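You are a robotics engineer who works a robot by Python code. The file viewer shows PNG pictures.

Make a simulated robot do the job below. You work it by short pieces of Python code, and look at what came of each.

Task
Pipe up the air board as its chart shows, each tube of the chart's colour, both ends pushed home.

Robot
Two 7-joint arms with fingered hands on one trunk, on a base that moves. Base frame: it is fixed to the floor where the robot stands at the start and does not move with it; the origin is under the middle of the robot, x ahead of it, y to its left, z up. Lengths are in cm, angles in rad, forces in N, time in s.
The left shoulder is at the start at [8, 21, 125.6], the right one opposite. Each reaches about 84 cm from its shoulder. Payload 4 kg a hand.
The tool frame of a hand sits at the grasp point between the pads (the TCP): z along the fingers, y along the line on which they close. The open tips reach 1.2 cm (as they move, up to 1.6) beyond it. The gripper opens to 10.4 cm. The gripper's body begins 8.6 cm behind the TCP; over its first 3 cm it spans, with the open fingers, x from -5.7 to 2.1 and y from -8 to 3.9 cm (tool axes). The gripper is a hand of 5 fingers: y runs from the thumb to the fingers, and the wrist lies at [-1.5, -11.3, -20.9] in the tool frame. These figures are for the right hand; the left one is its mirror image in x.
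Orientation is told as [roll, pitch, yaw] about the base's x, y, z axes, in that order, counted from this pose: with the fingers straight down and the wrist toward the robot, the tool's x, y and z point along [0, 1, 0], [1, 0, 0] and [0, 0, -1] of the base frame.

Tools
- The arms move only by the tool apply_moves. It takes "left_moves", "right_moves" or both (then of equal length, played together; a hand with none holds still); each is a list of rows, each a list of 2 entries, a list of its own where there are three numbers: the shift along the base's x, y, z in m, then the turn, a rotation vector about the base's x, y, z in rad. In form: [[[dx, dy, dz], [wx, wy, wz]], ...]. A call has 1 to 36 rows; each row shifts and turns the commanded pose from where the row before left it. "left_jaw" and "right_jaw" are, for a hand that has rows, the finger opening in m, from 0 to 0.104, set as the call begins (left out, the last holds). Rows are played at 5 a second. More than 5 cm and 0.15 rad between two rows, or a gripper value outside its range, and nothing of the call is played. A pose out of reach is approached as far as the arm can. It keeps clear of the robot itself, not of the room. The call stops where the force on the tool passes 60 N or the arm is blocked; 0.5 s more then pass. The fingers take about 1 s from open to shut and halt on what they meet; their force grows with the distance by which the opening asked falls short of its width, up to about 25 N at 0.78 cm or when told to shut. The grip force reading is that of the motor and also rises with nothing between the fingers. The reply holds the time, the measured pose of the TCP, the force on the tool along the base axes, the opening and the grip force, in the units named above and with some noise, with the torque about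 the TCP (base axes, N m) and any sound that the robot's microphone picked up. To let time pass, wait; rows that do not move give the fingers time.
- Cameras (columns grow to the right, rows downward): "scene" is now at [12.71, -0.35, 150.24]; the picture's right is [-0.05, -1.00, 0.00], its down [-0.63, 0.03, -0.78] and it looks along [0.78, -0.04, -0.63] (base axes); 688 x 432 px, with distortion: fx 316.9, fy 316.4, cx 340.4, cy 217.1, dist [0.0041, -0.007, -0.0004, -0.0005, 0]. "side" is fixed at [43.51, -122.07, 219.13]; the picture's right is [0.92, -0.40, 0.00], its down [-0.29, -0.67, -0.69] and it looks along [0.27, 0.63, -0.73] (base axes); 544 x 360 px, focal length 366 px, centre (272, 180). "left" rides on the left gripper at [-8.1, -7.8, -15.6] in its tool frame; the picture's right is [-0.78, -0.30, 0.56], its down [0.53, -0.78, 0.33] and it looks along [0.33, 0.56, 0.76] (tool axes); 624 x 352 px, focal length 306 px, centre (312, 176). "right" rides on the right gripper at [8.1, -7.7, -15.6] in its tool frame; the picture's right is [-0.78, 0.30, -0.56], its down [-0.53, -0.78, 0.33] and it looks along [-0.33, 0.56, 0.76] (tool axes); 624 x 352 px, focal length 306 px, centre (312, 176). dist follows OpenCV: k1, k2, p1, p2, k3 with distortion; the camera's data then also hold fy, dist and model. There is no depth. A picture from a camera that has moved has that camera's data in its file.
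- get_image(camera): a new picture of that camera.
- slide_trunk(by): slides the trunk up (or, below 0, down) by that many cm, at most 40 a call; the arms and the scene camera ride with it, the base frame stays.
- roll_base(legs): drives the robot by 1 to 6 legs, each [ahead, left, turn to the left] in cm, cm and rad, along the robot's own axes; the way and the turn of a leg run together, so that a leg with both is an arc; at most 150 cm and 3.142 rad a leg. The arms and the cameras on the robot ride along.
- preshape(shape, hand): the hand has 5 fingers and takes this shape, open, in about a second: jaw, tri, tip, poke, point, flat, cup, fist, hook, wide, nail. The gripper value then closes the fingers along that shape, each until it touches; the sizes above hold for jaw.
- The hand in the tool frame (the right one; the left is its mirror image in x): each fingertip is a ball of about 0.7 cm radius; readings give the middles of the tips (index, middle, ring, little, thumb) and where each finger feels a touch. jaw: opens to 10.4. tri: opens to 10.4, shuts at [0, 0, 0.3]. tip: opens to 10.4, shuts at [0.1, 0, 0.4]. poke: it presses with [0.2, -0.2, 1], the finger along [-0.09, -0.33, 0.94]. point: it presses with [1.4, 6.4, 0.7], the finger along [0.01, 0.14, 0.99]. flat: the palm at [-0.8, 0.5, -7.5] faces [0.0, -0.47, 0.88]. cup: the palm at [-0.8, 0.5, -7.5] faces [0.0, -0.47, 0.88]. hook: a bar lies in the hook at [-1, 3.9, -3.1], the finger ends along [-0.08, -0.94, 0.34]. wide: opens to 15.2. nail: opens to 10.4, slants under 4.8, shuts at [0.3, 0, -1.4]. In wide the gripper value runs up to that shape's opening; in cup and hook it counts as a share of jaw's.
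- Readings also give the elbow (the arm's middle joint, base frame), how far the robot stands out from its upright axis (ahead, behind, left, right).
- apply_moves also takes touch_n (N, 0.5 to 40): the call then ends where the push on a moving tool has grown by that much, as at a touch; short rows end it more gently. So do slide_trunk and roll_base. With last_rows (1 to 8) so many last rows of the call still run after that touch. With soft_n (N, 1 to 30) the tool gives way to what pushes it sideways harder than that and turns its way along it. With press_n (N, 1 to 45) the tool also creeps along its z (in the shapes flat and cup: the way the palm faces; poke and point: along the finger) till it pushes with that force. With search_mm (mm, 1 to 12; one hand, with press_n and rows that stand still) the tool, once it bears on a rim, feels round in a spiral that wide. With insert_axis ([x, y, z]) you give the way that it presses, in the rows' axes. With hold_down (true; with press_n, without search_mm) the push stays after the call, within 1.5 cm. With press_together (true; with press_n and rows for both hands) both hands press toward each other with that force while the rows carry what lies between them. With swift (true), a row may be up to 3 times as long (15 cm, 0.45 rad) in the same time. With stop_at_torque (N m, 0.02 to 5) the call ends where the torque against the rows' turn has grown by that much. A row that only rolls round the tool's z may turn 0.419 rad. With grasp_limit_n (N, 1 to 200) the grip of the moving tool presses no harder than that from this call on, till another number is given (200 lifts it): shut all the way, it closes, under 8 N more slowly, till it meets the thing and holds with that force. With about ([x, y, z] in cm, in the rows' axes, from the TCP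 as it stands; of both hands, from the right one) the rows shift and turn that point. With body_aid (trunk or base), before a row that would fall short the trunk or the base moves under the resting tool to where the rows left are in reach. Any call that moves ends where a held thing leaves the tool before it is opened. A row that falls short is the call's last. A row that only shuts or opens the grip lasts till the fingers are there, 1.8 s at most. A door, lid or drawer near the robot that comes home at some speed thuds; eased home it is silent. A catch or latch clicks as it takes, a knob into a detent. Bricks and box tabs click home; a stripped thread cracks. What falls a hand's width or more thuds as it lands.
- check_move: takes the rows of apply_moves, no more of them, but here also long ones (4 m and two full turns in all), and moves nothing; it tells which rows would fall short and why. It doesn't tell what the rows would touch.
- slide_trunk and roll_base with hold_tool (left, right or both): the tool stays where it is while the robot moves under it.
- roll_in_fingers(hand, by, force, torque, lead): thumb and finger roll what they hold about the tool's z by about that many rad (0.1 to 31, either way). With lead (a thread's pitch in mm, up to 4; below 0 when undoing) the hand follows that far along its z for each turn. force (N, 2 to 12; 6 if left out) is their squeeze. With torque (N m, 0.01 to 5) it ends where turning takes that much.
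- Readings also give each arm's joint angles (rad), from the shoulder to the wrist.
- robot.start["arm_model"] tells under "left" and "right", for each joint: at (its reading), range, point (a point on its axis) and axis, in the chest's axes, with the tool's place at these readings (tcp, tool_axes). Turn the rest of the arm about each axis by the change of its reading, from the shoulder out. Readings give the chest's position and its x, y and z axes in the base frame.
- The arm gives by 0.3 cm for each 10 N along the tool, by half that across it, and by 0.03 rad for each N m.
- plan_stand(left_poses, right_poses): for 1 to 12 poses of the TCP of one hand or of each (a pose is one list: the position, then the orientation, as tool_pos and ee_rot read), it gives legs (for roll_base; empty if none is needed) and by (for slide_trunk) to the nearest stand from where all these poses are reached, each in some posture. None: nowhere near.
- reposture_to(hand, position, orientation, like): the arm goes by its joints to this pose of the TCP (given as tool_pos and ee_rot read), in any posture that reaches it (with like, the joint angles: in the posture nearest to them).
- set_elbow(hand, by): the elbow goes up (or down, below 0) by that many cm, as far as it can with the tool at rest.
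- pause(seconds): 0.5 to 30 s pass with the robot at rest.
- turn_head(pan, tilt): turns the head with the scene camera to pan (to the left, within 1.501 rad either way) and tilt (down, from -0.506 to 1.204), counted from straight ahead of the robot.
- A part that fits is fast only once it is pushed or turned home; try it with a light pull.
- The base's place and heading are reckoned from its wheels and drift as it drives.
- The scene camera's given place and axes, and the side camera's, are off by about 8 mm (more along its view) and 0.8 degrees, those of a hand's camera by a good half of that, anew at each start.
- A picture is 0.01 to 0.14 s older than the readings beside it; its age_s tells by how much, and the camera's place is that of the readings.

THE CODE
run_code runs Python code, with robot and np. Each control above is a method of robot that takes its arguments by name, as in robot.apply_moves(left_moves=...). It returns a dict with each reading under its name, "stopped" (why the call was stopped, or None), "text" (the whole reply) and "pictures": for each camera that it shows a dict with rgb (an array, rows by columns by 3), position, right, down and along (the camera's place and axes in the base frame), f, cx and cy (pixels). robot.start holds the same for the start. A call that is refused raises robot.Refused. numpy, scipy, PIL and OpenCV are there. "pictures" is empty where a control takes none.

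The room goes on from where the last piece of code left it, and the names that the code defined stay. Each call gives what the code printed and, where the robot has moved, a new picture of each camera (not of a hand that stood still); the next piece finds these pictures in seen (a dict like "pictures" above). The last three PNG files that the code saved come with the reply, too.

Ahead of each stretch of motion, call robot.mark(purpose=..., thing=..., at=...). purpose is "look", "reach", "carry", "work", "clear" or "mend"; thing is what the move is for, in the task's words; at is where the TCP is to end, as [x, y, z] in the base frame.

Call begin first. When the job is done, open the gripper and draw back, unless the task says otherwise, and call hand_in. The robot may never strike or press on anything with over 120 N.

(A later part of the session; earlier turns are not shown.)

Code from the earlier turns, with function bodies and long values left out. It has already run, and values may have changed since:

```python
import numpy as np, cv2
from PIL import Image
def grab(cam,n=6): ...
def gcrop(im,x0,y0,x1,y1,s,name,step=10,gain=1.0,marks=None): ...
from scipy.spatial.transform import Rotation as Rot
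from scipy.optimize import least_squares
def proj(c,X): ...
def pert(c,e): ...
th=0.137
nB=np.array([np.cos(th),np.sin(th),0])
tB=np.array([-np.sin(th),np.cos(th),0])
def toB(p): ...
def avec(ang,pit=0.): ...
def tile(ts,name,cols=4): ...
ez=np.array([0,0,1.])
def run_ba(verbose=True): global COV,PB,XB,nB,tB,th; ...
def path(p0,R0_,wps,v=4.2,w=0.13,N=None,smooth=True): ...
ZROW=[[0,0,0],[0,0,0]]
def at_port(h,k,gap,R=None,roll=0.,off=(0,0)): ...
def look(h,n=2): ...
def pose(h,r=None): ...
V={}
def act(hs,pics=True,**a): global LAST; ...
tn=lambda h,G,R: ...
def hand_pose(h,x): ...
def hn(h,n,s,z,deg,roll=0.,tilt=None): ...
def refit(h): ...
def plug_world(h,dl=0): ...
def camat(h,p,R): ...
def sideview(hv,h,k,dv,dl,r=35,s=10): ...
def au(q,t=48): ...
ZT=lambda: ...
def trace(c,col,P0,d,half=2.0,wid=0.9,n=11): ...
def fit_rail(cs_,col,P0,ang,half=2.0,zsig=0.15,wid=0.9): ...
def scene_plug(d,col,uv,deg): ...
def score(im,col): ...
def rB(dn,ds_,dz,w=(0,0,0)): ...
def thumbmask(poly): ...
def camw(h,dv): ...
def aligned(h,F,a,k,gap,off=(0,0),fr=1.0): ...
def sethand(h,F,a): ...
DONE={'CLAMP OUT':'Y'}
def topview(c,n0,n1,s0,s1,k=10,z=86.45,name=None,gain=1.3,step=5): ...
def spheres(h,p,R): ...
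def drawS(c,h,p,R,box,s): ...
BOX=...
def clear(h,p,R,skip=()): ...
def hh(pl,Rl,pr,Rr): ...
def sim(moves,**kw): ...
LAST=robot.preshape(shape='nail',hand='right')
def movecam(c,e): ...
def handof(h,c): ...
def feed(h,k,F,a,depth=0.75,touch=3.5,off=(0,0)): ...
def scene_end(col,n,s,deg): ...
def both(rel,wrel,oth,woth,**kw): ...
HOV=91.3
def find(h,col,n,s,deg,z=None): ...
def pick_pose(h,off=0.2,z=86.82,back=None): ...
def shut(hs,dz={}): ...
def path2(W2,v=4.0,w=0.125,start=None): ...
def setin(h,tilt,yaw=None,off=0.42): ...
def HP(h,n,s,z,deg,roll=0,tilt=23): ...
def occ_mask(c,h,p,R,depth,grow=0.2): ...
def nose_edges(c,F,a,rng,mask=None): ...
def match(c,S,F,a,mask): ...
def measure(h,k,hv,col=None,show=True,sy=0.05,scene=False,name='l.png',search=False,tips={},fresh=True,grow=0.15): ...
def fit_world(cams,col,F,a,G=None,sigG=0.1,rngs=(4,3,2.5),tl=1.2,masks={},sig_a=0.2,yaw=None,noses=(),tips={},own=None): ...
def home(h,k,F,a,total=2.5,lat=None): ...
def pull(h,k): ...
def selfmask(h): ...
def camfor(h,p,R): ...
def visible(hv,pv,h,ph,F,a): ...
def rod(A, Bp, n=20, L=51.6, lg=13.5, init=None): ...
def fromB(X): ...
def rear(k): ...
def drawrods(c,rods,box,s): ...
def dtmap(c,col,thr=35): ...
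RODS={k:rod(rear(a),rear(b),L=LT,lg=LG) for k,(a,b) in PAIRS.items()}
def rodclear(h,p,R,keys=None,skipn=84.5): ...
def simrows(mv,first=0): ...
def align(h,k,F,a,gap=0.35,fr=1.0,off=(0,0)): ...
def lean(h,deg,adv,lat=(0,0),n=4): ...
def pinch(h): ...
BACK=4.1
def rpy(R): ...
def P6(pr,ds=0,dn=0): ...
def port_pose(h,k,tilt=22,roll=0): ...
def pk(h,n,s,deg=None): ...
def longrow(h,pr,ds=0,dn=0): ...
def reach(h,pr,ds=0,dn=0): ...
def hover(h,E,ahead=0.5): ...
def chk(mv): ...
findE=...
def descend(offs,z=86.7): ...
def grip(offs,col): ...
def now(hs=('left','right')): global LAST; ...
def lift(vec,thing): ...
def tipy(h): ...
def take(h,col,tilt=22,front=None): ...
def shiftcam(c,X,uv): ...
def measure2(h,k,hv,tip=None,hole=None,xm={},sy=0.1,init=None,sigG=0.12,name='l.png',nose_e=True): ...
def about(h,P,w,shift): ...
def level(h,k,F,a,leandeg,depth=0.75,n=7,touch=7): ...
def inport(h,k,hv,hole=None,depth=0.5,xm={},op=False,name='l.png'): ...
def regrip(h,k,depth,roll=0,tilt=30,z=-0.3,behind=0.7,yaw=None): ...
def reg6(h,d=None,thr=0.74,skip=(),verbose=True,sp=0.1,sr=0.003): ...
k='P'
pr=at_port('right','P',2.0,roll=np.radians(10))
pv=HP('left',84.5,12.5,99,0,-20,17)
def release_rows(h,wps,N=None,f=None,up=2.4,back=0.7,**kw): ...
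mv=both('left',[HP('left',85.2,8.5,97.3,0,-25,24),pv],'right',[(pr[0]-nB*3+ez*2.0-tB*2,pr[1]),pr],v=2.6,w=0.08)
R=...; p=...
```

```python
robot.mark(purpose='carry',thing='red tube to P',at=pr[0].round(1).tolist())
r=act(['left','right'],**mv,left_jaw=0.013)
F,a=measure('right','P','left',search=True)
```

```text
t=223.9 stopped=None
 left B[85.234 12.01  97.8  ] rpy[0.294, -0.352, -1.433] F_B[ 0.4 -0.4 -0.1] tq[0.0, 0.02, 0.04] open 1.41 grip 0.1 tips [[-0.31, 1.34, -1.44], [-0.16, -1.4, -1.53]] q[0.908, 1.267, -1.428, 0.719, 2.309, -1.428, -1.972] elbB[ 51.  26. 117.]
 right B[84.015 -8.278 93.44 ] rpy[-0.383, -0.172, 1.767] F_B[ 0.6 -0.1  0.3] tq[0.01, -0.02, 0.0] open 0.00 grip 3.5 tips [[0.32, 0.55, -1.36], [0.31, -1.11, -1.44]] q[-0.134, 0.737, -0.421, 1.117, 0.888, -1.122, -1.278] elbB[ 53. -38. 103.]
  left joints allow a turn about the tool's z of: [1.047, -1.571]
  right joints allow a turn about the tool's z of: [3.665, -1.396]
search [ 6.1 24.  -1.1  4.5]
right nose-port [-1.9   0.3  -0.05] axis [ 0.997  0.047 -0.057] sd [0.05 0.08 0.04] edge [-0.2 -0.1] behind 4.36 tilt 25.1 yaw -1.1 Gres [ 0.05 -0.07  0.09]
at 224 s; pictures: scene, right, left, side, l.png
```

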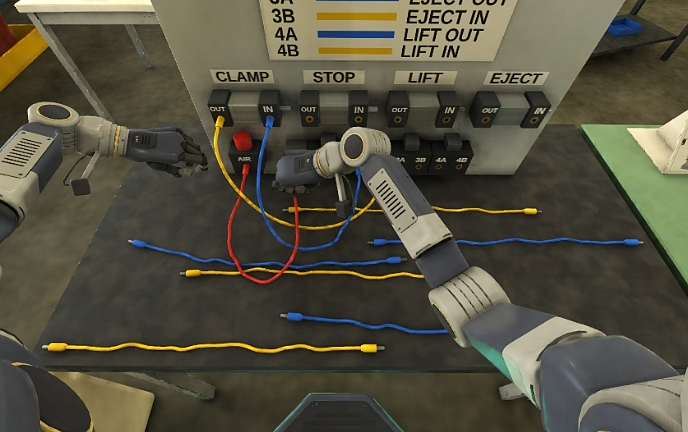

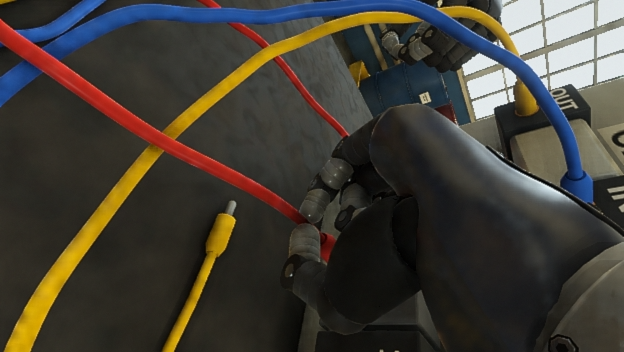

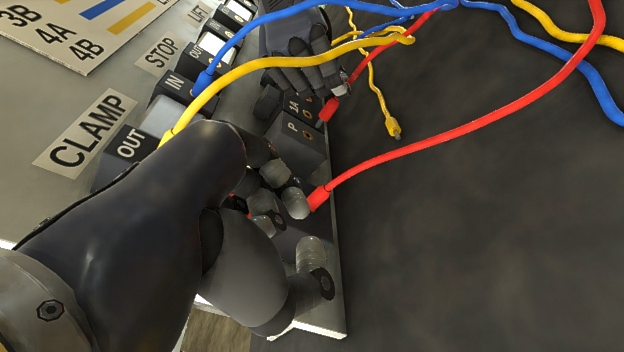

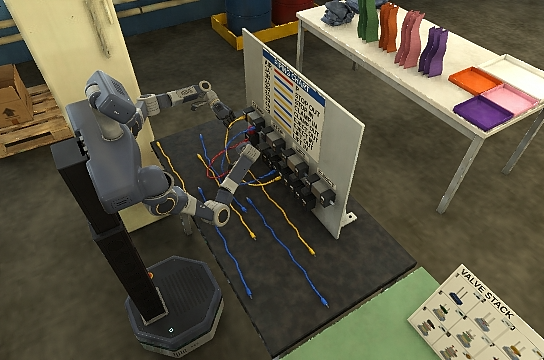

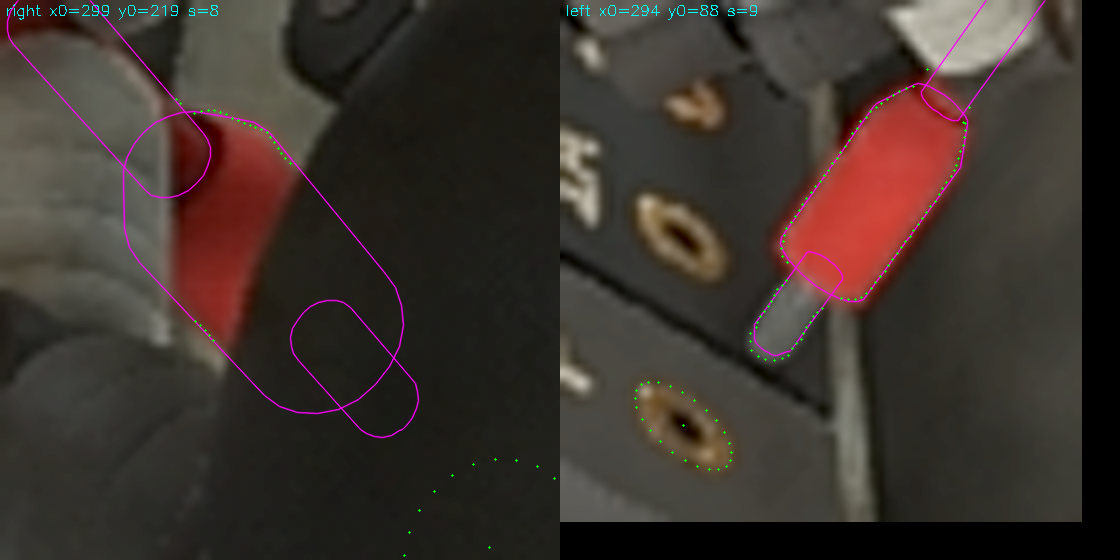

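```python
reg6('right',skip=('P',));reg6('left')
r=align('right','P',F,a,gap=0.4,fr=0.7)
F,a=measure('right','P','left')
reg6('right',skip=('P',));
```

```text
right reg 0 rings 2 plugs dB [-0.04 -0.04  0.07] mrad [ 0.7 -0.8  0.9]
left reg 2 rings 1 plugs dB [0.04 0.   0.  ] mrad [-0.6  0.4  0.9]
t=225.6 stopped=None
 right B[85.358 -8.345 93.08 ] rpy[-0.423, -0.175, 1.744] F_B[ 0.5 -0.7 -0.9] tq[-0.03, -0.02, 0.02] open 0.00 grip 3.7 tips [[0.32, 0.55, -1.36], [0.31, -1.11, -1.44]] q[-0.138, 0.742, -0.417, 1.087, 0.873, -1.061, -1.299] elbB[ 53. -38. 103.]
  right joints allow a turn about the tool's z of: [3.491, -1.396]
right nose-port [-0.36 -0.02 -0.22] axis [ 0.999  0.016 -0.034] sd [0.05 0.1  0.05] edge [-0.1 -0. ] behind 4.43 tilt 26.0 yaw -1.3 Gres [ 0.05 -0.08  0.1 ]
right reg 0 rings 2 plugs dB [-0.04 -0.03  0.02] mrad [1.2 0.3 1.5]
at 226 s; pictures: scene, right, side, l.png
```

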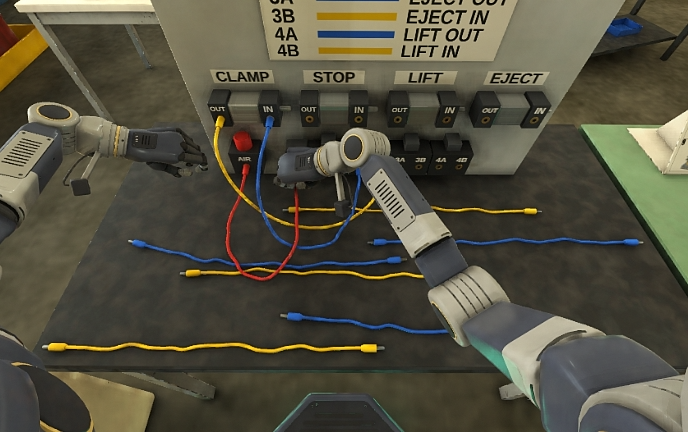

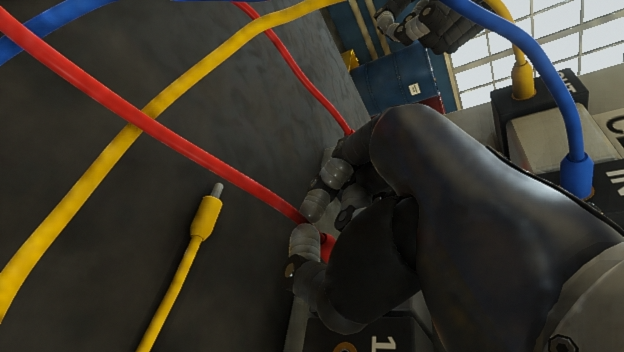

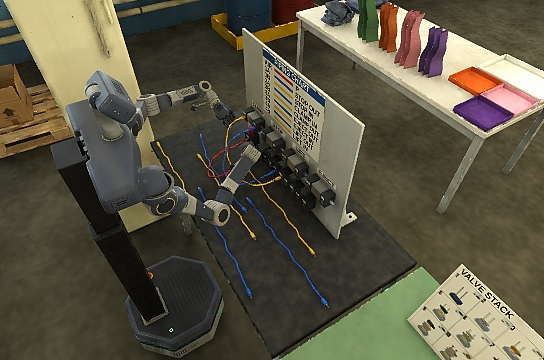

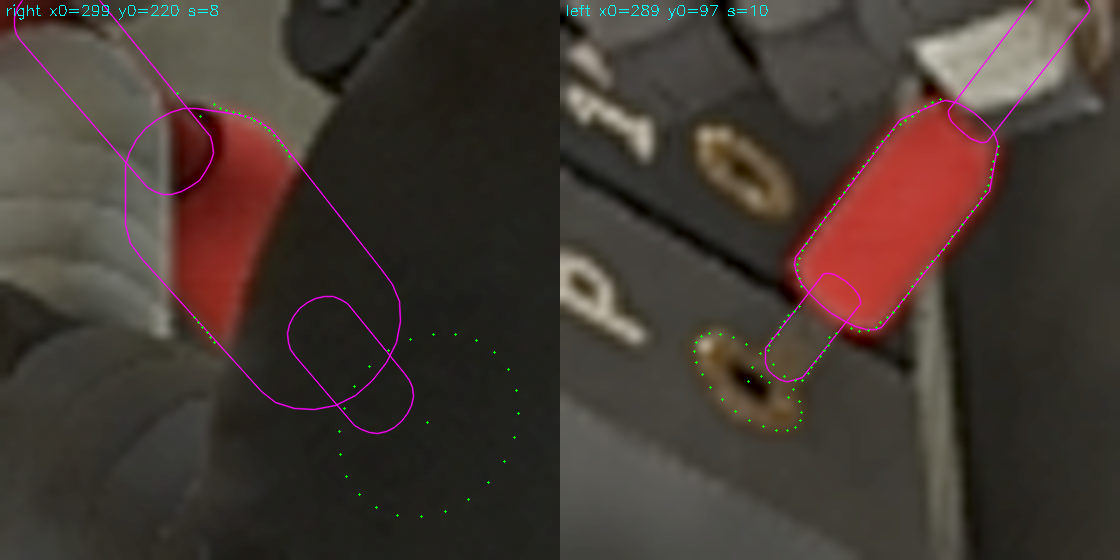

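```python
r=feed('right','P',F,a,off=(0,0.06))
F,a=measure('right','P','left')
```

```text
t=227.6 stopped=stopped in row 5 (right hand): the force on the tool changed by as much as was asked; the commanded pose now lies on the row's line, as far along as the tool got
 right B[86.362 -8.314 93.49 ] rpy[-0.423, -0.175, 1.744] F_B[-2.9  0.2 -0.2] tq[0.0, -0.04, -0.01] open 0.00 grip 6.4 tips [[0.32, 0.55, -1.36], [0.31, -1.11, -1.44]] q[-0.145, 0.773, -0.41, 1.045, 0.887, -1.058, -1.312] elbB[ 54. -38. 103.]
  right joints allow a turn about the tool's z of: [3.316, -1.222]
  stopped in row 5 (right hand): the force on the tool changed by as much as was asked; the commanded pose now lies on the row's line, as far along as the tool got
right nose-port [0.35 0.07 0.01] axis [ 0.997  0.001 -0.073] sd [0.05 0.08 0.04] edge [-0.2 -0.2] behind 4.22 tilt 28.1 yaw -2.5 Gres [ 0.09 -0.1   0.16]
at 228 s; pictures: scene, right, side, l.png
```

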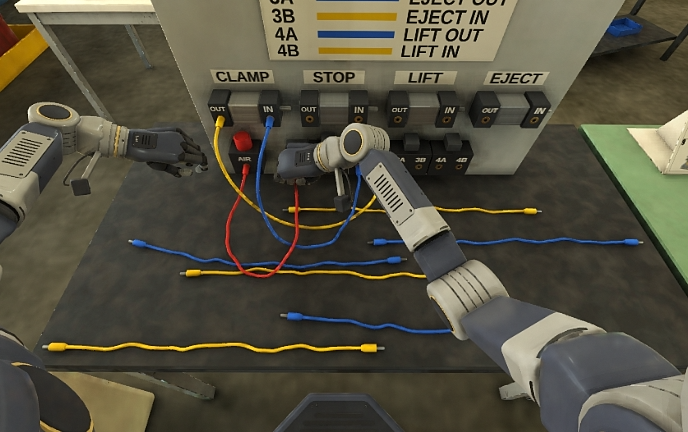

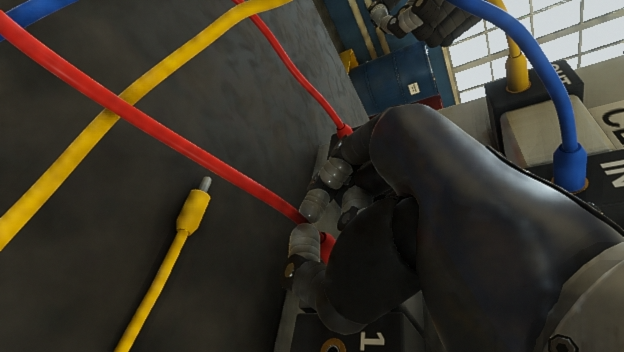

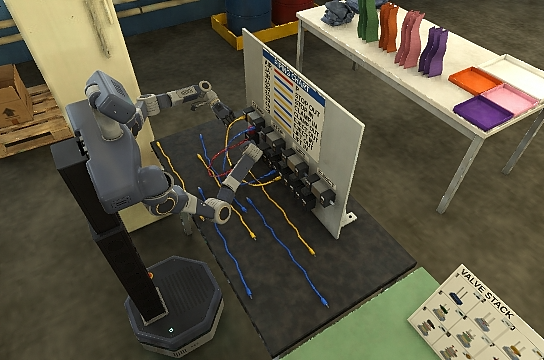

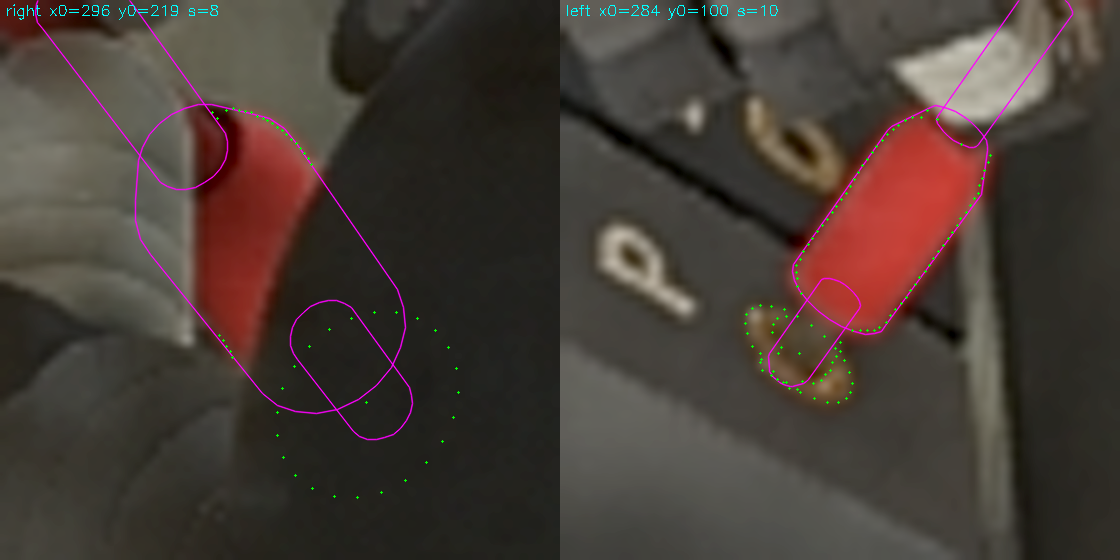

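```python
ok=home('right','P',F,a);print(ok)
if ok: r=pull('right','P')
F,a,M=inport('right','P','left',depth=1.35 if ok else 0.8)
```

```text
t=230.1 stopped=None
 right B[87.82  -8.145 92.93 ] rpy[-0.42, -0.171, 1.752] F_B[-20.6   0.2  -0.1] tq[0.01, -0.18, -0.07] open 0.22 grip 24.5 tips [[0.45, 0.63, -1.37], [0.3, -1.05, -1.57]] q[-0.166, 0.84, -0.394, 0.908, 0.935, -1.033, -1.388] elbB[ 55. -37. 105.]
  left_mean force: [0.27, -0.16, -0.17]
  right_mean force: [-19.9, -2.49, -0.07]
  right joints allow a turn about the tool's z of: [2.967, -0.873]
  heard: snap
True
t=231.2 stopped=None
 right B[87.078 -8.324 93.21 ] rpy[-0.425, -0.172, 1.742] F_B[ 3.9  1.1 -0.2] tq[0.01, 0.01, 0.02] open 0.00 grip 25.6 tips [[0.39, 0.6, -1.35], [0.21, -0.96, -1.46]] q[-0.15, 0.789, -0.403, 1.005, 0.899, -1.045, -1.34] elbB[ 54. -38. 104.]
  left_mean force: [-0.06, -0.05, -0.37]
  right_mean force: [2.13, 2.16, -0.16]
  right joints allow a turn about the tool's z of: [3.316, -1.047]
right depth 1.45 axis [ 1.     0.003 -0.011] rear [-2.67 -0.    0.03] tips mid [-4.46 -0.12  0.22] edge [-0.2 -0.1]
at 231 s; pictures: scene, right, side, l.png
```

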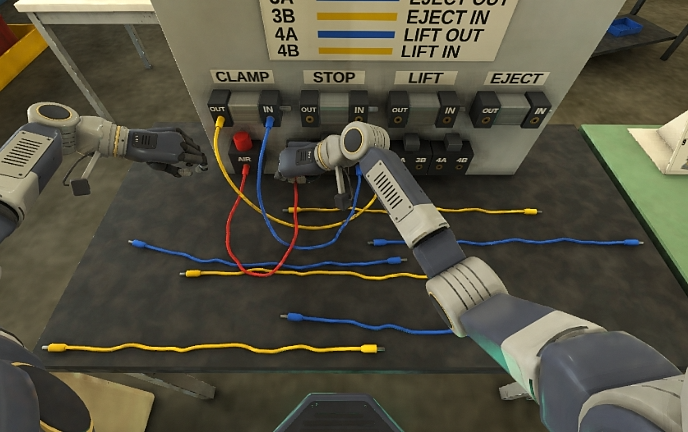

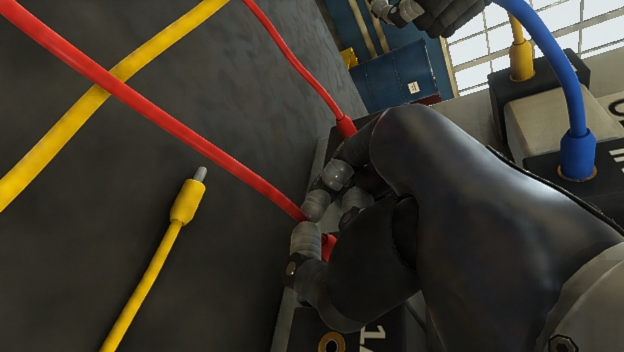

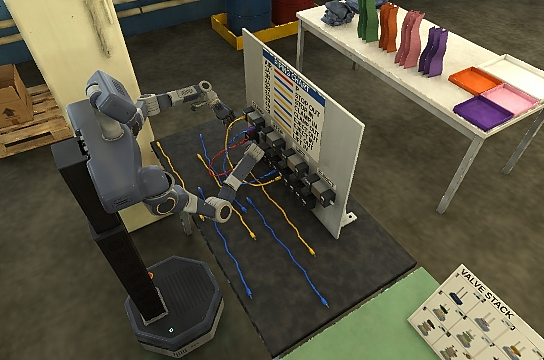

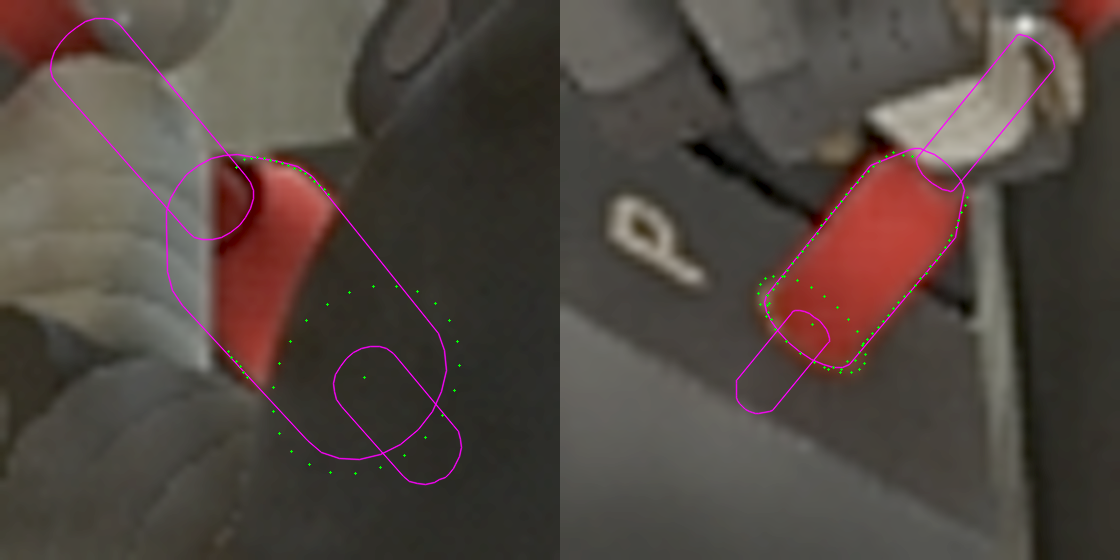

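```python
DONE['P']='R';LIVE=['Y1','2A','red']
V['scene']=grab('scene',6);cs=reg6('scene',thr=0.85);V['left']=look('left',3);cl=reg6('left')
sd=grab('side',8)
print(np.round(RODS['red'],1).tolist())
rods=[(RODS['red'],(0,255,255)),(RODS['Y1'],(255,0,255)),(RODS['2A'],(0,255,0))]
a1=drawrods(cs,rods,(110,100,430,340),3);a2=drawrods(cl,rods,(150,0,624,250),2)
Image.fromarray(a1).save('a.png');Image.fromarray(a2).save('b.png')
print(PB['E'].keys())
Image.fromarray(drawrods(pert(sd,PB['E']['side']) if 'side' in PB['E'] else sd,rods,(150,110,310,250),6)).save('c.png')
```

```text
scene reg 8 rings 0 plugs dB [-0.01 -0.02  0.01] mrad [-0.2 -0.2  0.7]
left reg 1 rings 2 plugs dB [-0.01 -0.01 -0.05] mrad [-0.9  0.9 -1. ]
[[88.1, 3.4, 94.0], [85.5, 3.8, 93.6], [82.9, 4.3, 93.0], [80.4, 4.8, 92.1], [78.0, 5.2, 91.2], [75.5, 5.3, 90.1], [73.1, 4.9, 89.0], [70.8, 3.9, 88.0], [68.9, 2.3, 87.1], [67.6, 0.1, 86.5], [67.1, -2.6, 86.3], [67.6, -5.2, 86.5], [68.9, -7.4, 87.1], [70.8, -9.1, 88.0], [73.1, -10.1, 89.0], [75.5, -10.4, 90.1], [78.0, -10.3, 91.2], [80.4, -9.9, 92.1], [82.9, -9.4, 93.0], [85.5, -8.9, 93.6], [88.1, -8.6, 94.0]]
dict_keys(['scene', 'side', 'left', 'right'])
at 231 s; pictures: a.png, b.png, c.png
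```

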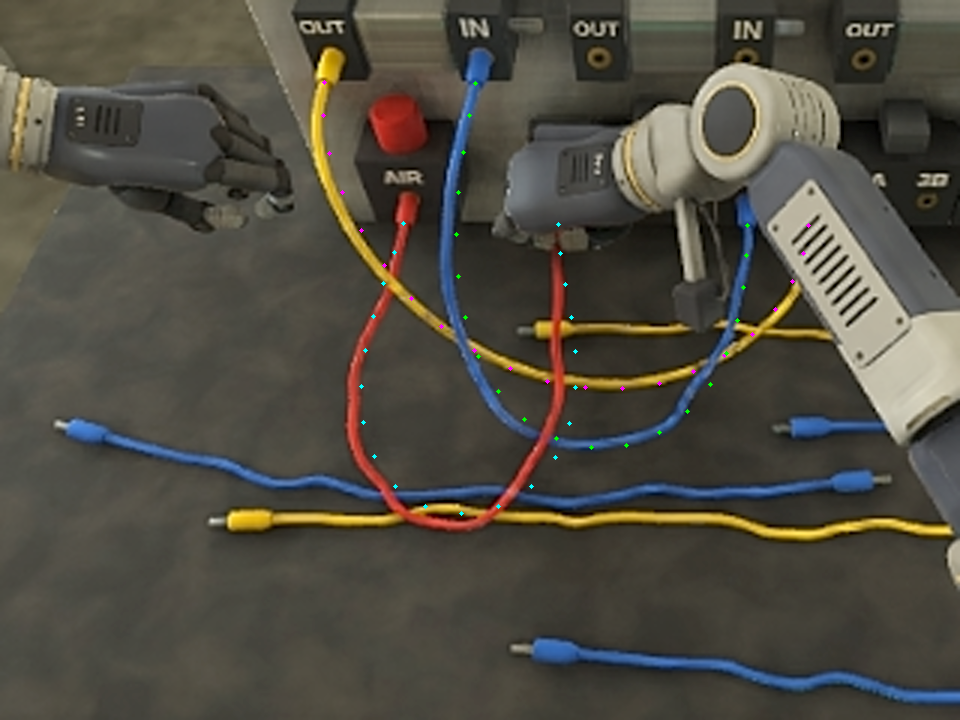

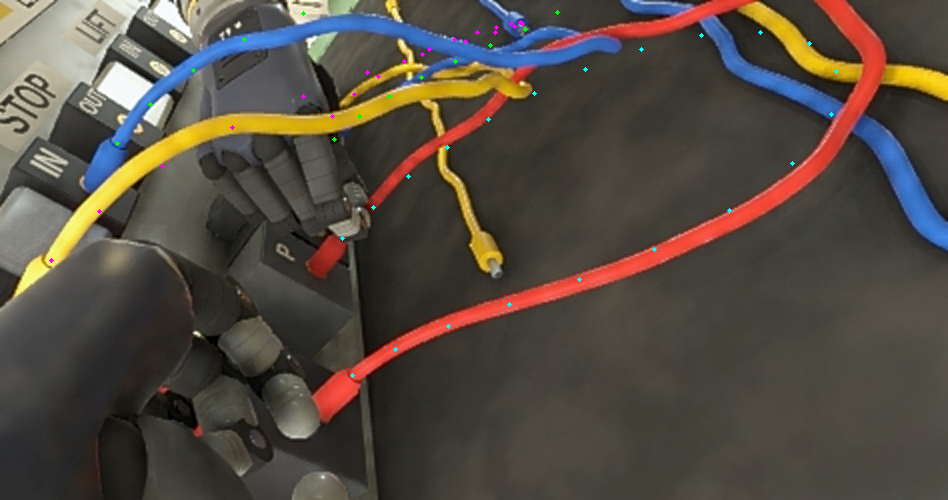

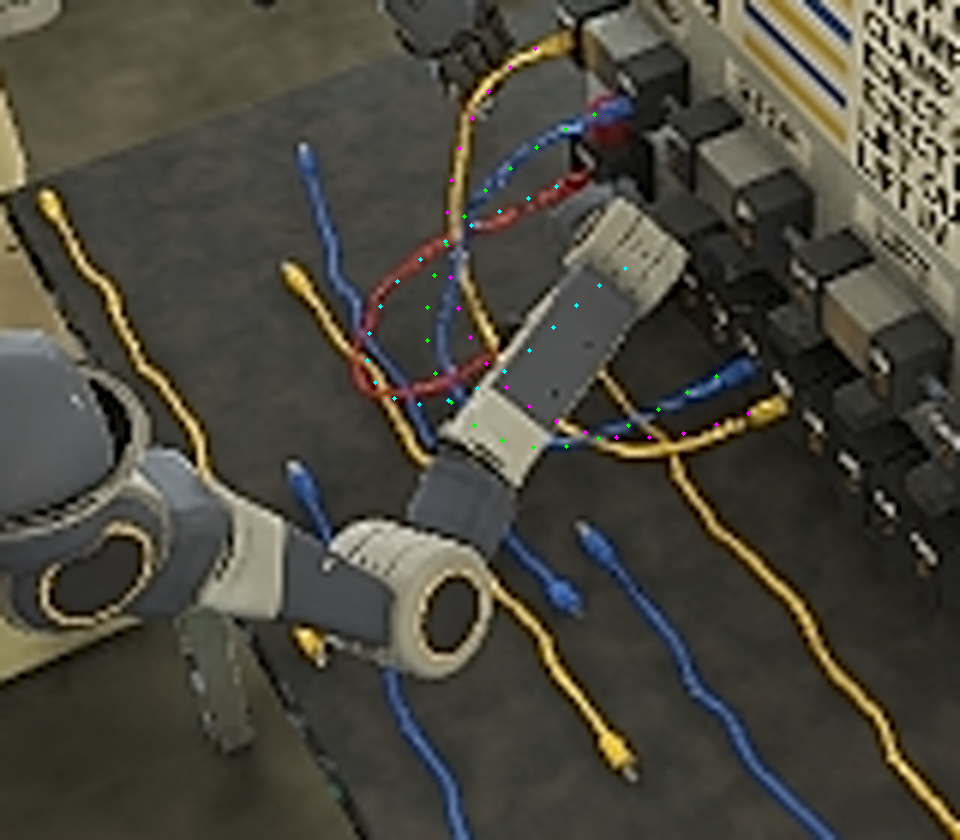

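```python
from scipy.ndimage import distance_transform_edt as edt, maximum_filter
def skel_dt(c,col,up=3,thr=None):
    S=score(c['rgb'],col).astype(np.float32);S=cv2.resize(S,None,fx=up,fy=up,interpolation=cv2.INTER_CUBIC)
    m=S>(thr if thr is not None else 0.45*np.percentile(S,99.8));di=edt(m);rid=m&(di>=maximum_filter(di,3)-0.45)&(di>1.2)
    return (edt(~rid)/up).astype(np.float32),up
def fitrod(X0,col,cams,fixed=(True,True),L=51.6):
    D=[skel_dt(c,col) for c in cams];n=len(X0)-1;l=L/n;X0=np.array(X0)
    def res(x,sc):
        X=np.vstack([X0[0],x.reshape(-1,3),X0[-1]]);Y=fromB(np.vstack([X[1:-1],(X[1:]+X[:-1])/2]));o=[]
        for c,(d,up) in zip(cams,D):
            uv=proj(c,Y);H_,W_=c['rgb'].shape[:2];ins=(uv[:,0]>1)&(uv[:,0]<W_-2)&(uv[:,1]>1)&(uv[:,1]<H_-2)&((Y-c['position'])@c['along']>3)
            from scipy.ndimage import map_coordinates as mc
            v=mc(d,[(uv[:,1]+.5)*up-.5,(uv[:,0]+.5)*up-.5],order=1,mode='nearest')*((Y-c['position'])@c['along'])/c['f']
            v=np.where(ins,v,sc*1.0);o.append(np.sqrt(np.log1p((v/sc)**2)))
        Xf=np.vstack([X[0]+[l,0,0],X,X[-1]+[l,0,0]]);dd=np.diff(Xf,axis=0)
        return np.concatenate(o+[(np.diff(dd,axis=0)*1.2).ravel(),(np.linalg.norm(dd,axis=1)-l)*4,(X-X0).ravel()*0.08,np.minimum(X[:,2]-86.35,0)*3])
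    x=X0[1:-1].ravel()
    for sc in(1.5,0.7,0.35): x=least_squares(res,x,args=(sc,),diff_step=1e-4,max_nfev=40).x
    return np.vstack([X0[0],x.reshape(-1,3),X0[-1]])
sdc=pert(sd,PB['E']['side']);V['right']=look('right',3);cr=reg6('right')
RC={'red':'R','Y1':'Y','2A':'B'};FR={}
for k_ in LIVE:
    FR[k_]=fitrod(RODS[k_],RC[k_],[cs,cl,cr,sdc]);print(k_,FR[k_].round(1)[2:-2:2].tolist())
rods=[(FR['red'],(0,255,255)),(FR['Y1'],(255,0,255)),(FR['2A'],(0,255,0))]
tile([drawrods(cs,rods,(190,100,400,300),3),drawrods(sdc,rods,(190,110,290,210),6)],'a.png');tile([drawrods(cl,rods,(150,0,624,250),2)],'b.png')
EL=scene_end('B',73.7,26.3,75);ER=scene_end('B',69.8,-31,-90)
```

```text
right reg 0 rings 2 plugs dB [-0.04 -0.01  0.04] mrad [ 1.5 -0.2  1.5]
Y1 [[83.0, 4.9, 106.2], [79.6, 3.3, 102.5], [77.1, 0.2, 98.7], [75.7, -3.7, 95.1], [75.3, -8.4, 92.4], [75.9, -13.4, 90.3], [77.2, -18.7, 89.8], [79.6, -23.5, 90.6], [83.0, -27.1, 92.7]]
2A [[82.8, -4.0, 106.4], [78.6, -3.2, 103.0], [75.8, -3.2, 98.2], [73.5, -4.5, 93.5], [71.6, -7.8, 90.0], [71.8, -12.9, 88.5], [74.0, -17.9, 89.1], [78.0, -20.9, 91.1], [82.7, -22.6, 92.7]]
red [[82.9, 3.9, 92.7], [77.9, 5.4, 91.2], [72.9, 5.6, 89.1], [68.5, 3.0, 87.2], [66.1, -1.5, 86.9], [67.9, -6.3, 88.2], [71.9, -8.9, 90.5], [77.0, -9.2, 92.2], [82.4, -8.9, 93.6]]
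scene: front [73.9  27.36 86.74] heading 73.8 rms 0.31 neck [72.76 23.42 86.74]
scene: front [ 69.81 -32.02  86.74] heading -83.7 rms 0.27 neck [ 69.36 -27.94  86.74]
at 231 s; pictures: a.png, b.png
```

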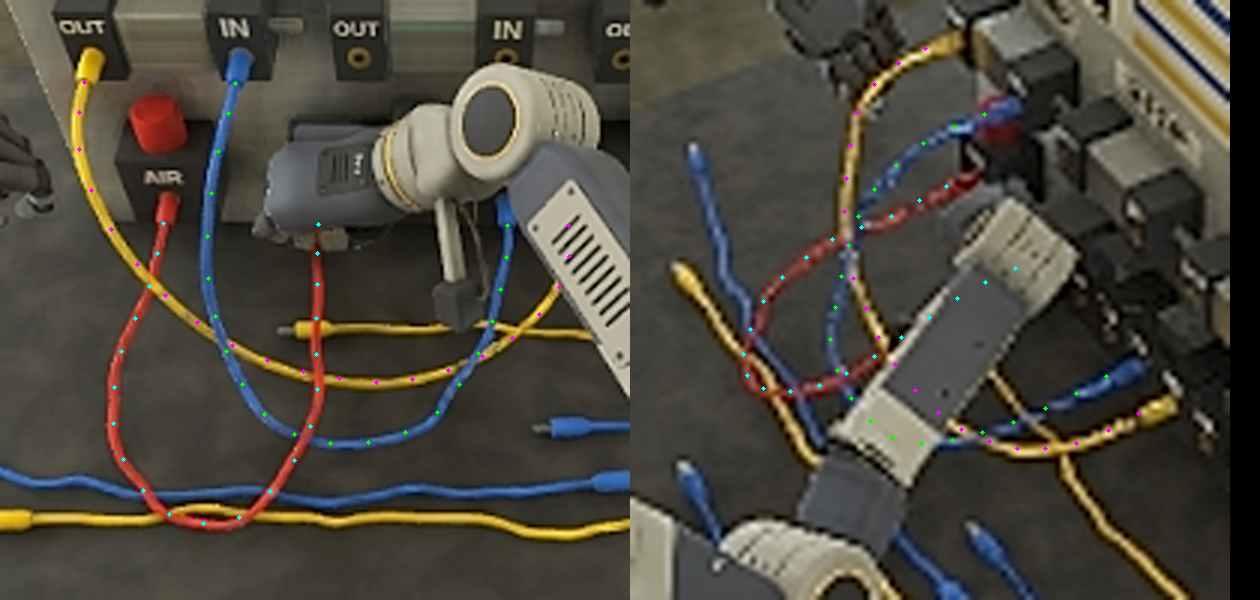

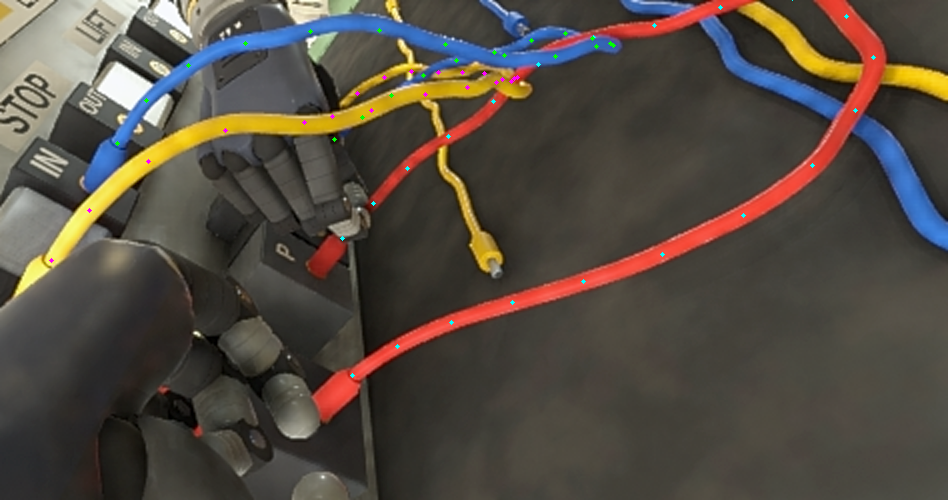

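```python
RODS.update(FR)
hl=hover('left',EL);hr=hover('right',ER);print(HOV,toB(hl[0]),toB(hr[0]))
for h_,E_ in(('left',EL),('right',ER)):
    G=toB(E_[0]-avec(E_[1])*BACK);pp=HP(h_,G[0],G[1],86.8,np.degrees(E_[1]-th),tilt=25);print(h_,rodclear(h_,*pp),reach(h_,pp)[:80])
mv=both('right',[HP('right',80,-16,100,-20,5,25),HP('right',72,-26,96,-65,0,25),hr],'left',[HP('left',78,19,96,40,-8,23),hl],v=3.4,w=0.11)
simrows(mv)
```

```text
91.3 [73.233 24.692 90.131] [ 69.697 -29.194  90.098]
left {'Y1': 18.0, '2A': 19.1, 'red': 12.5} every row is in reach
right {'Y1': 6.1, '2A': 5.4, 'red': 12.7} every row is in reach
right board 1.1 table 4.4 plugs 0.8 rods {'Y1': (6.6, 15), '2A': (3.2, 3), 'red': (-0.1, 0)} step 3.0 0.109
left board 5.5 table 4.5 plugs 6.3 rods {'Y1': (5.8, 0), '2A': (13.2, 0), 'red': (8.8, 0)} step 1.3 0.082
hands 15.2; 18 rows: every row is in reach
at 231 s; pictures: scene, side
```

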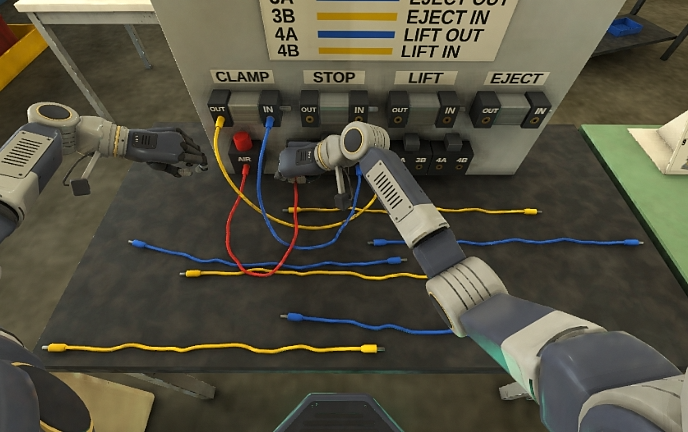

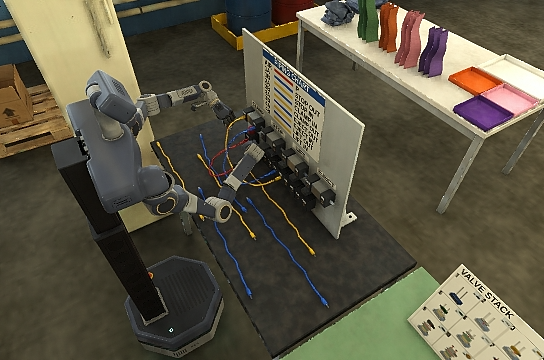

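```python
robot.mark(purpose='reach',thing='blue tube for 1A and STOP OUT',at=hr[0].round(1).tolist())
r=act(['left','right'],**mv,right_jaw=0.013)
ims=findE('left','B',EL)+findE('right','B',ER)
tile(ims,'l.png',cols=4)
```

```text
t=235.3 stopped=None
 left B[73.264 24.584 90.12 ] rpy[0.433, -0.002, -0.146] F_B[-0.4 -0.6  0.6] tq[-0.01, -0.01, 0.0] open 1.41 grip 0.0 tips [[-0.31, 1.34, -1.44], [-0.16, -1.4, -1.53]] q[1.581, 1.204, -1.894, 1.749, 0.611, -0.717, 0.138] elbB[ 32.  30. 116.]
 right B[ 69.307 -29.198  90.14 ] rpy[-0.435, -0.002, 0.244] F_B[-0.1 -0.9 -0.6] tq[0.03, 0.03, 0.03] open 1.40 grip 0.1 tips [[0.34, 1.34, -1.37], [0.16, -1.36, -1.44]] q[-0.175, 0.126, -0.501, 1.869, -0.597, -1.569, 0.304] elbB[ 37. -40.  96.]
  left joints allow a turn about the tool's z of: [3.316, -3.84]
  right joints allow a turn about the tool's z of: [2.793, -4.014]
left no ports
left neck [72.74 23.51 86.74] heading 74.1 rms 0.25 edge -0.27 n=151
right reg 3 rings 0 plugs dB [ 0.01 -0.04 -0.02] mrad [ 0.7 -0.7 -2.1]
right neck [ 69.32 -27.82  86.74] heading -83.8 rms 0.27 edge -0.18 n=159
at 235 s; pictures: scene, right, left, side, l.png
```

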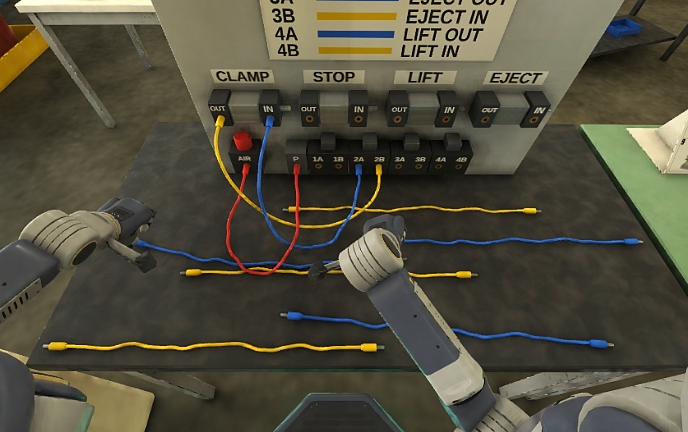

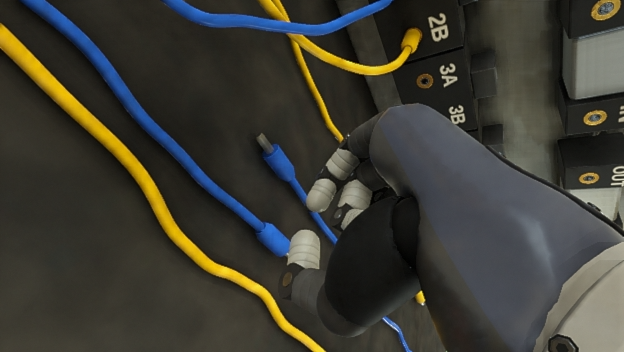

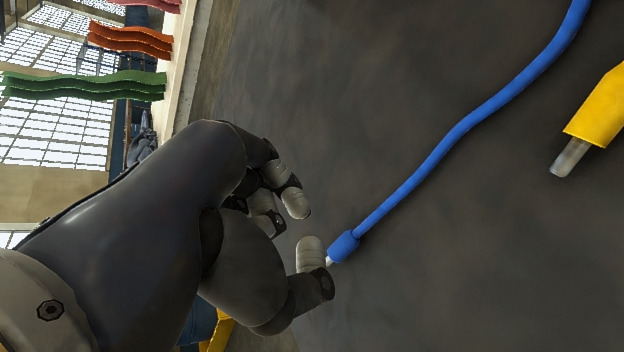

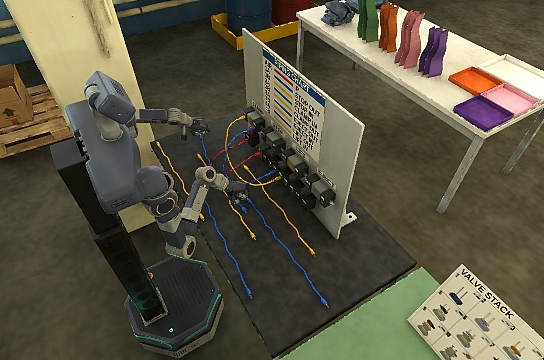

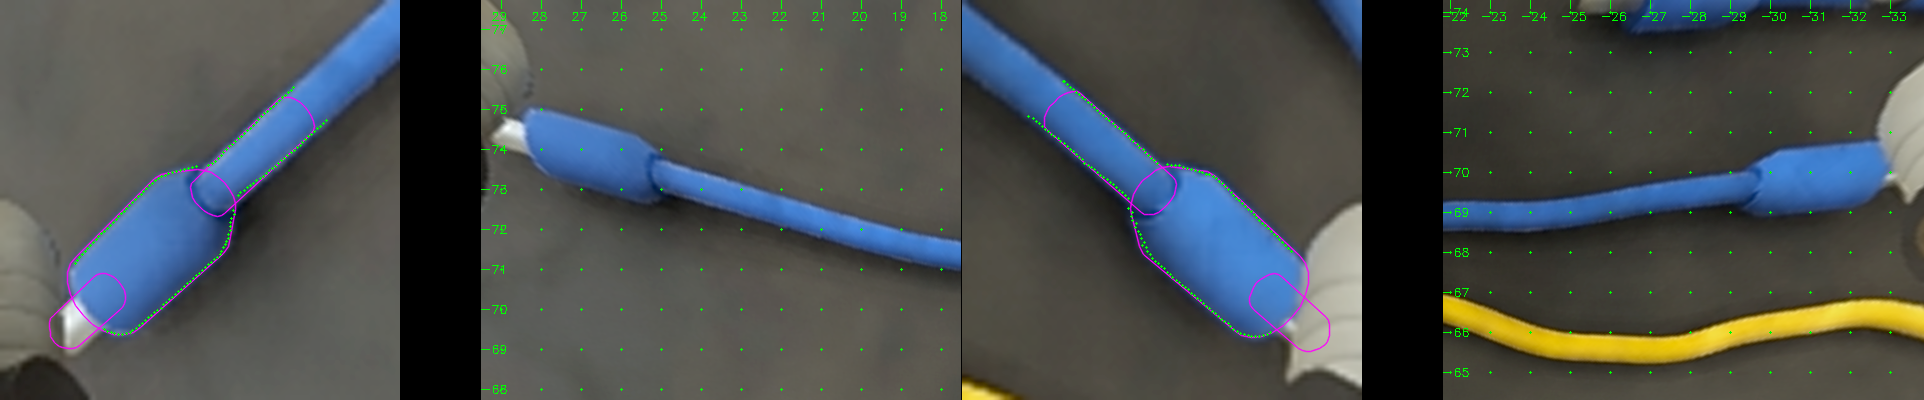

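```python
robot.mark(purpose='reach',thing='blue tube for 1A and STOP OUT',at=pick_pose('right')[0].round(1).tolist())
print(grip({'left':0.2,'right':0.2},'B'))
```

```text
span start 53.9 max 53.9 end 52.9
t=237.0 stopped=None
 left B[73.105 24.172 85.61 ] rpy[0.441, 0.0, -0.139] F_B[ 1.6 -0.1  4.6] tq[-0.04, -0.02, -0.02] open 1.36 grip 0.0 tips [[-0.31, 1.34, -1.44], [-0.32, -1.41, -1.51]] q[1.587, 1.077, -1.943, 1.669, 0.466, -0.668, 0.155] elbB[ 32.  29. 113.]
 right B[ 69.944 -28.611  85.58 ] rpy[-0.433, -0.004, 0.246] F_B[ 0.7 -0.4  3.1] tq[0.04, -0.04, -0.03] open 1.41 grip 0.0 tips [[0.31, 1.42, -1.39], [0.16, -1.36, -1.44]] q[-0.173, 0.086, -0.501, 1.744, -0.621, -1.429, 0.391] elbB[ 35. -41.  96.]
  left_touch: [[-0.71, 0.94, -0.74], None, None, None, [-0.79, -0.92, -0.76]]
  right_touch: [[0.76, 0.91, -0.71], None, None, None, None]
  left joints allow a turn about the tool's z of: [0.349, -3.665]
  right joints allow a turn about the tool's z of: [2.618, -4.014]
left [[74.14, 22.9, 86.9], [71.49, 23.61, 86.96]] [-0.16 -0.12  0.2 ]
right [[71.3, -27.6, 86.74], [68.55, -28.02, 86.84]] [ 0.19 -0.1   0.11]
t=238.2 stopped=None
 left B[73.166 24.173 85.75 ] rpy[0.441, -0.002, -0.139] F_B[ 2.1 -0.5  4.1] tq[-0.01, -0.06, 0.01] open 0.15 grip 7.5 tips [[-0.4, 0.72, -1.33], [-0.29, -1.02, -1.55]] q[1.587, 1.079, -1.941, 1.669, 0.468, -0.67, 0.155] elbB[ 32.  29. 113.]
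 right B[ 69.987 -28.526  85.71 ] rpy[-0.432, -0.005, 0.247] F_B[0.8 0.1 5.9] tq[0.05, 0.01, 0.01] open 0.03 grip 7.2 tips [[0.37, 0.72, -1.37], [0.14, -1.01, -1.38]] q[-0.173, 0.087, -0.501, 1.744, -0.621, -1.431, 0.391] elbB[ 36. -41.  96.]
  left_mean force: [1.85, -0.47, 5.93]
  left_touch: [[-0.73, 0.55, -0.66], None, None, None, [-0.87, -0.59, -0.68]]
  right_mean force: [1.69, 0.72, 5.61]
  right_touch: [[0.69, 0.28, -0.62], None, None, None, [0.84, -0.54, -0.7]]
  left joints allow a turn about the tool's z of: [0.349, -3.665]
  right joints allow a turn about the tool's z of: [2.618, -4.014]
left [[73.57, 23.05, 86.79], [71.89, 23.53, 87.04]]
right [[70.57, -27.69, 86.7], [68.87, -28.08, 86.81]]
left in hand: tilt,yaw [16.6 -2.8] y,off,front,edge [-0.03  0.36  3.88 -0.31]
right in hand: tilt,yaw [20.3 -4.1] y,off,front,edge [-0.1   0.35  4.06 -0.28]
True
at 238 s; pictures: scene, right, left, side
```

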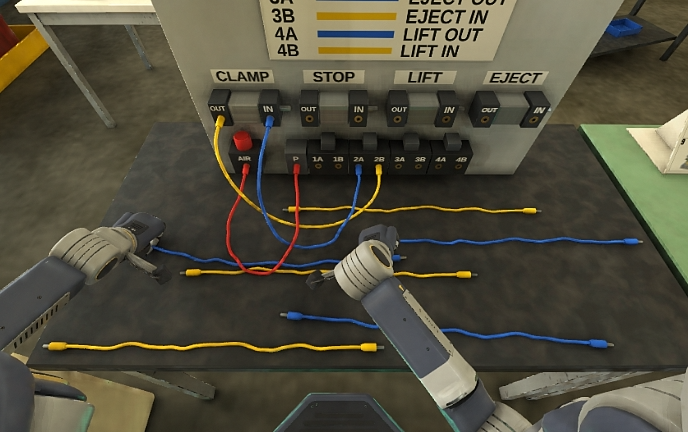

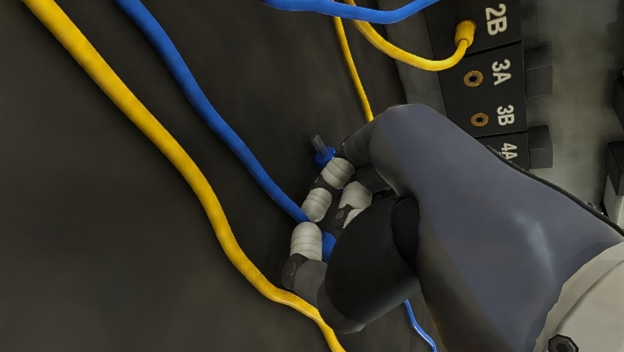

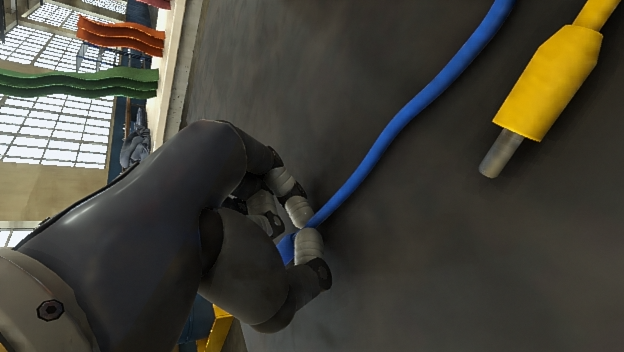

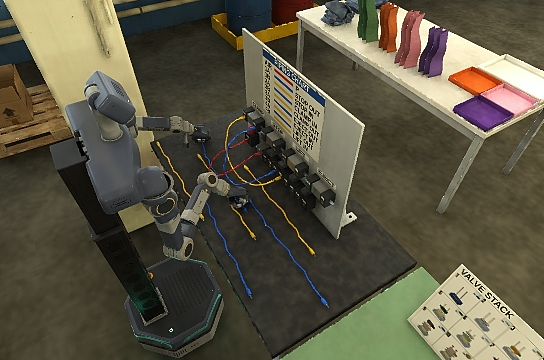

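```python
lift({'left':(-4,-0.8,6),'right':(-2,0.4,6)},'blue tube for 1A and STOP OUT')
```

```text
t=239.9 stopped=None
 left B[69.129 23.255 91.56 ] rpy[0.441, 0.002, -0.139] F_B[ 0.3  0.1 -0.1] tq[-0.03, 0.03, 0.0] open 0.00 grip 2.9 tips [[-0.4, 0.72, -1.33], [-0.27, -1.03, -1.38]] q[1.721, 1.213, -1.937, 1.925, 0.55, -0.773, 0.168] elbB[ 28.  30. 116.]
 right B[ 67.807 -28.301  91.46 ] rpy[-0.441, 0.002, 0.249] F_B[ 0.4 -1.1  0. ] tq[-0.02, -0.02, -0.02] open 0.00 grip 2.6 tips [[0.37, 0.72, -1.37], [0.24, -1.07, -1.38]] q[-0.216, 0.134, -0.524, 1.913, -0.618, -1.651, 0.316] elbB[ 37. -40.  96.]
  left joints allow a turn about the tool's z of: [3.665, -2.269]
  right joints allow a turn about the tool's z of: [0.873, -4.189]
left in hand: tilt,yaw [21.8 -3.1] y,off,front,edge [-0.16  0.4   3.98 -0.21]
right in hand: tilt,yaw [  4.9 -11.6] y,off,front,edge [-0.17  0.36  3.75 -0.19]
at 240 s; pictures: scene, right, left, side, l.png
```

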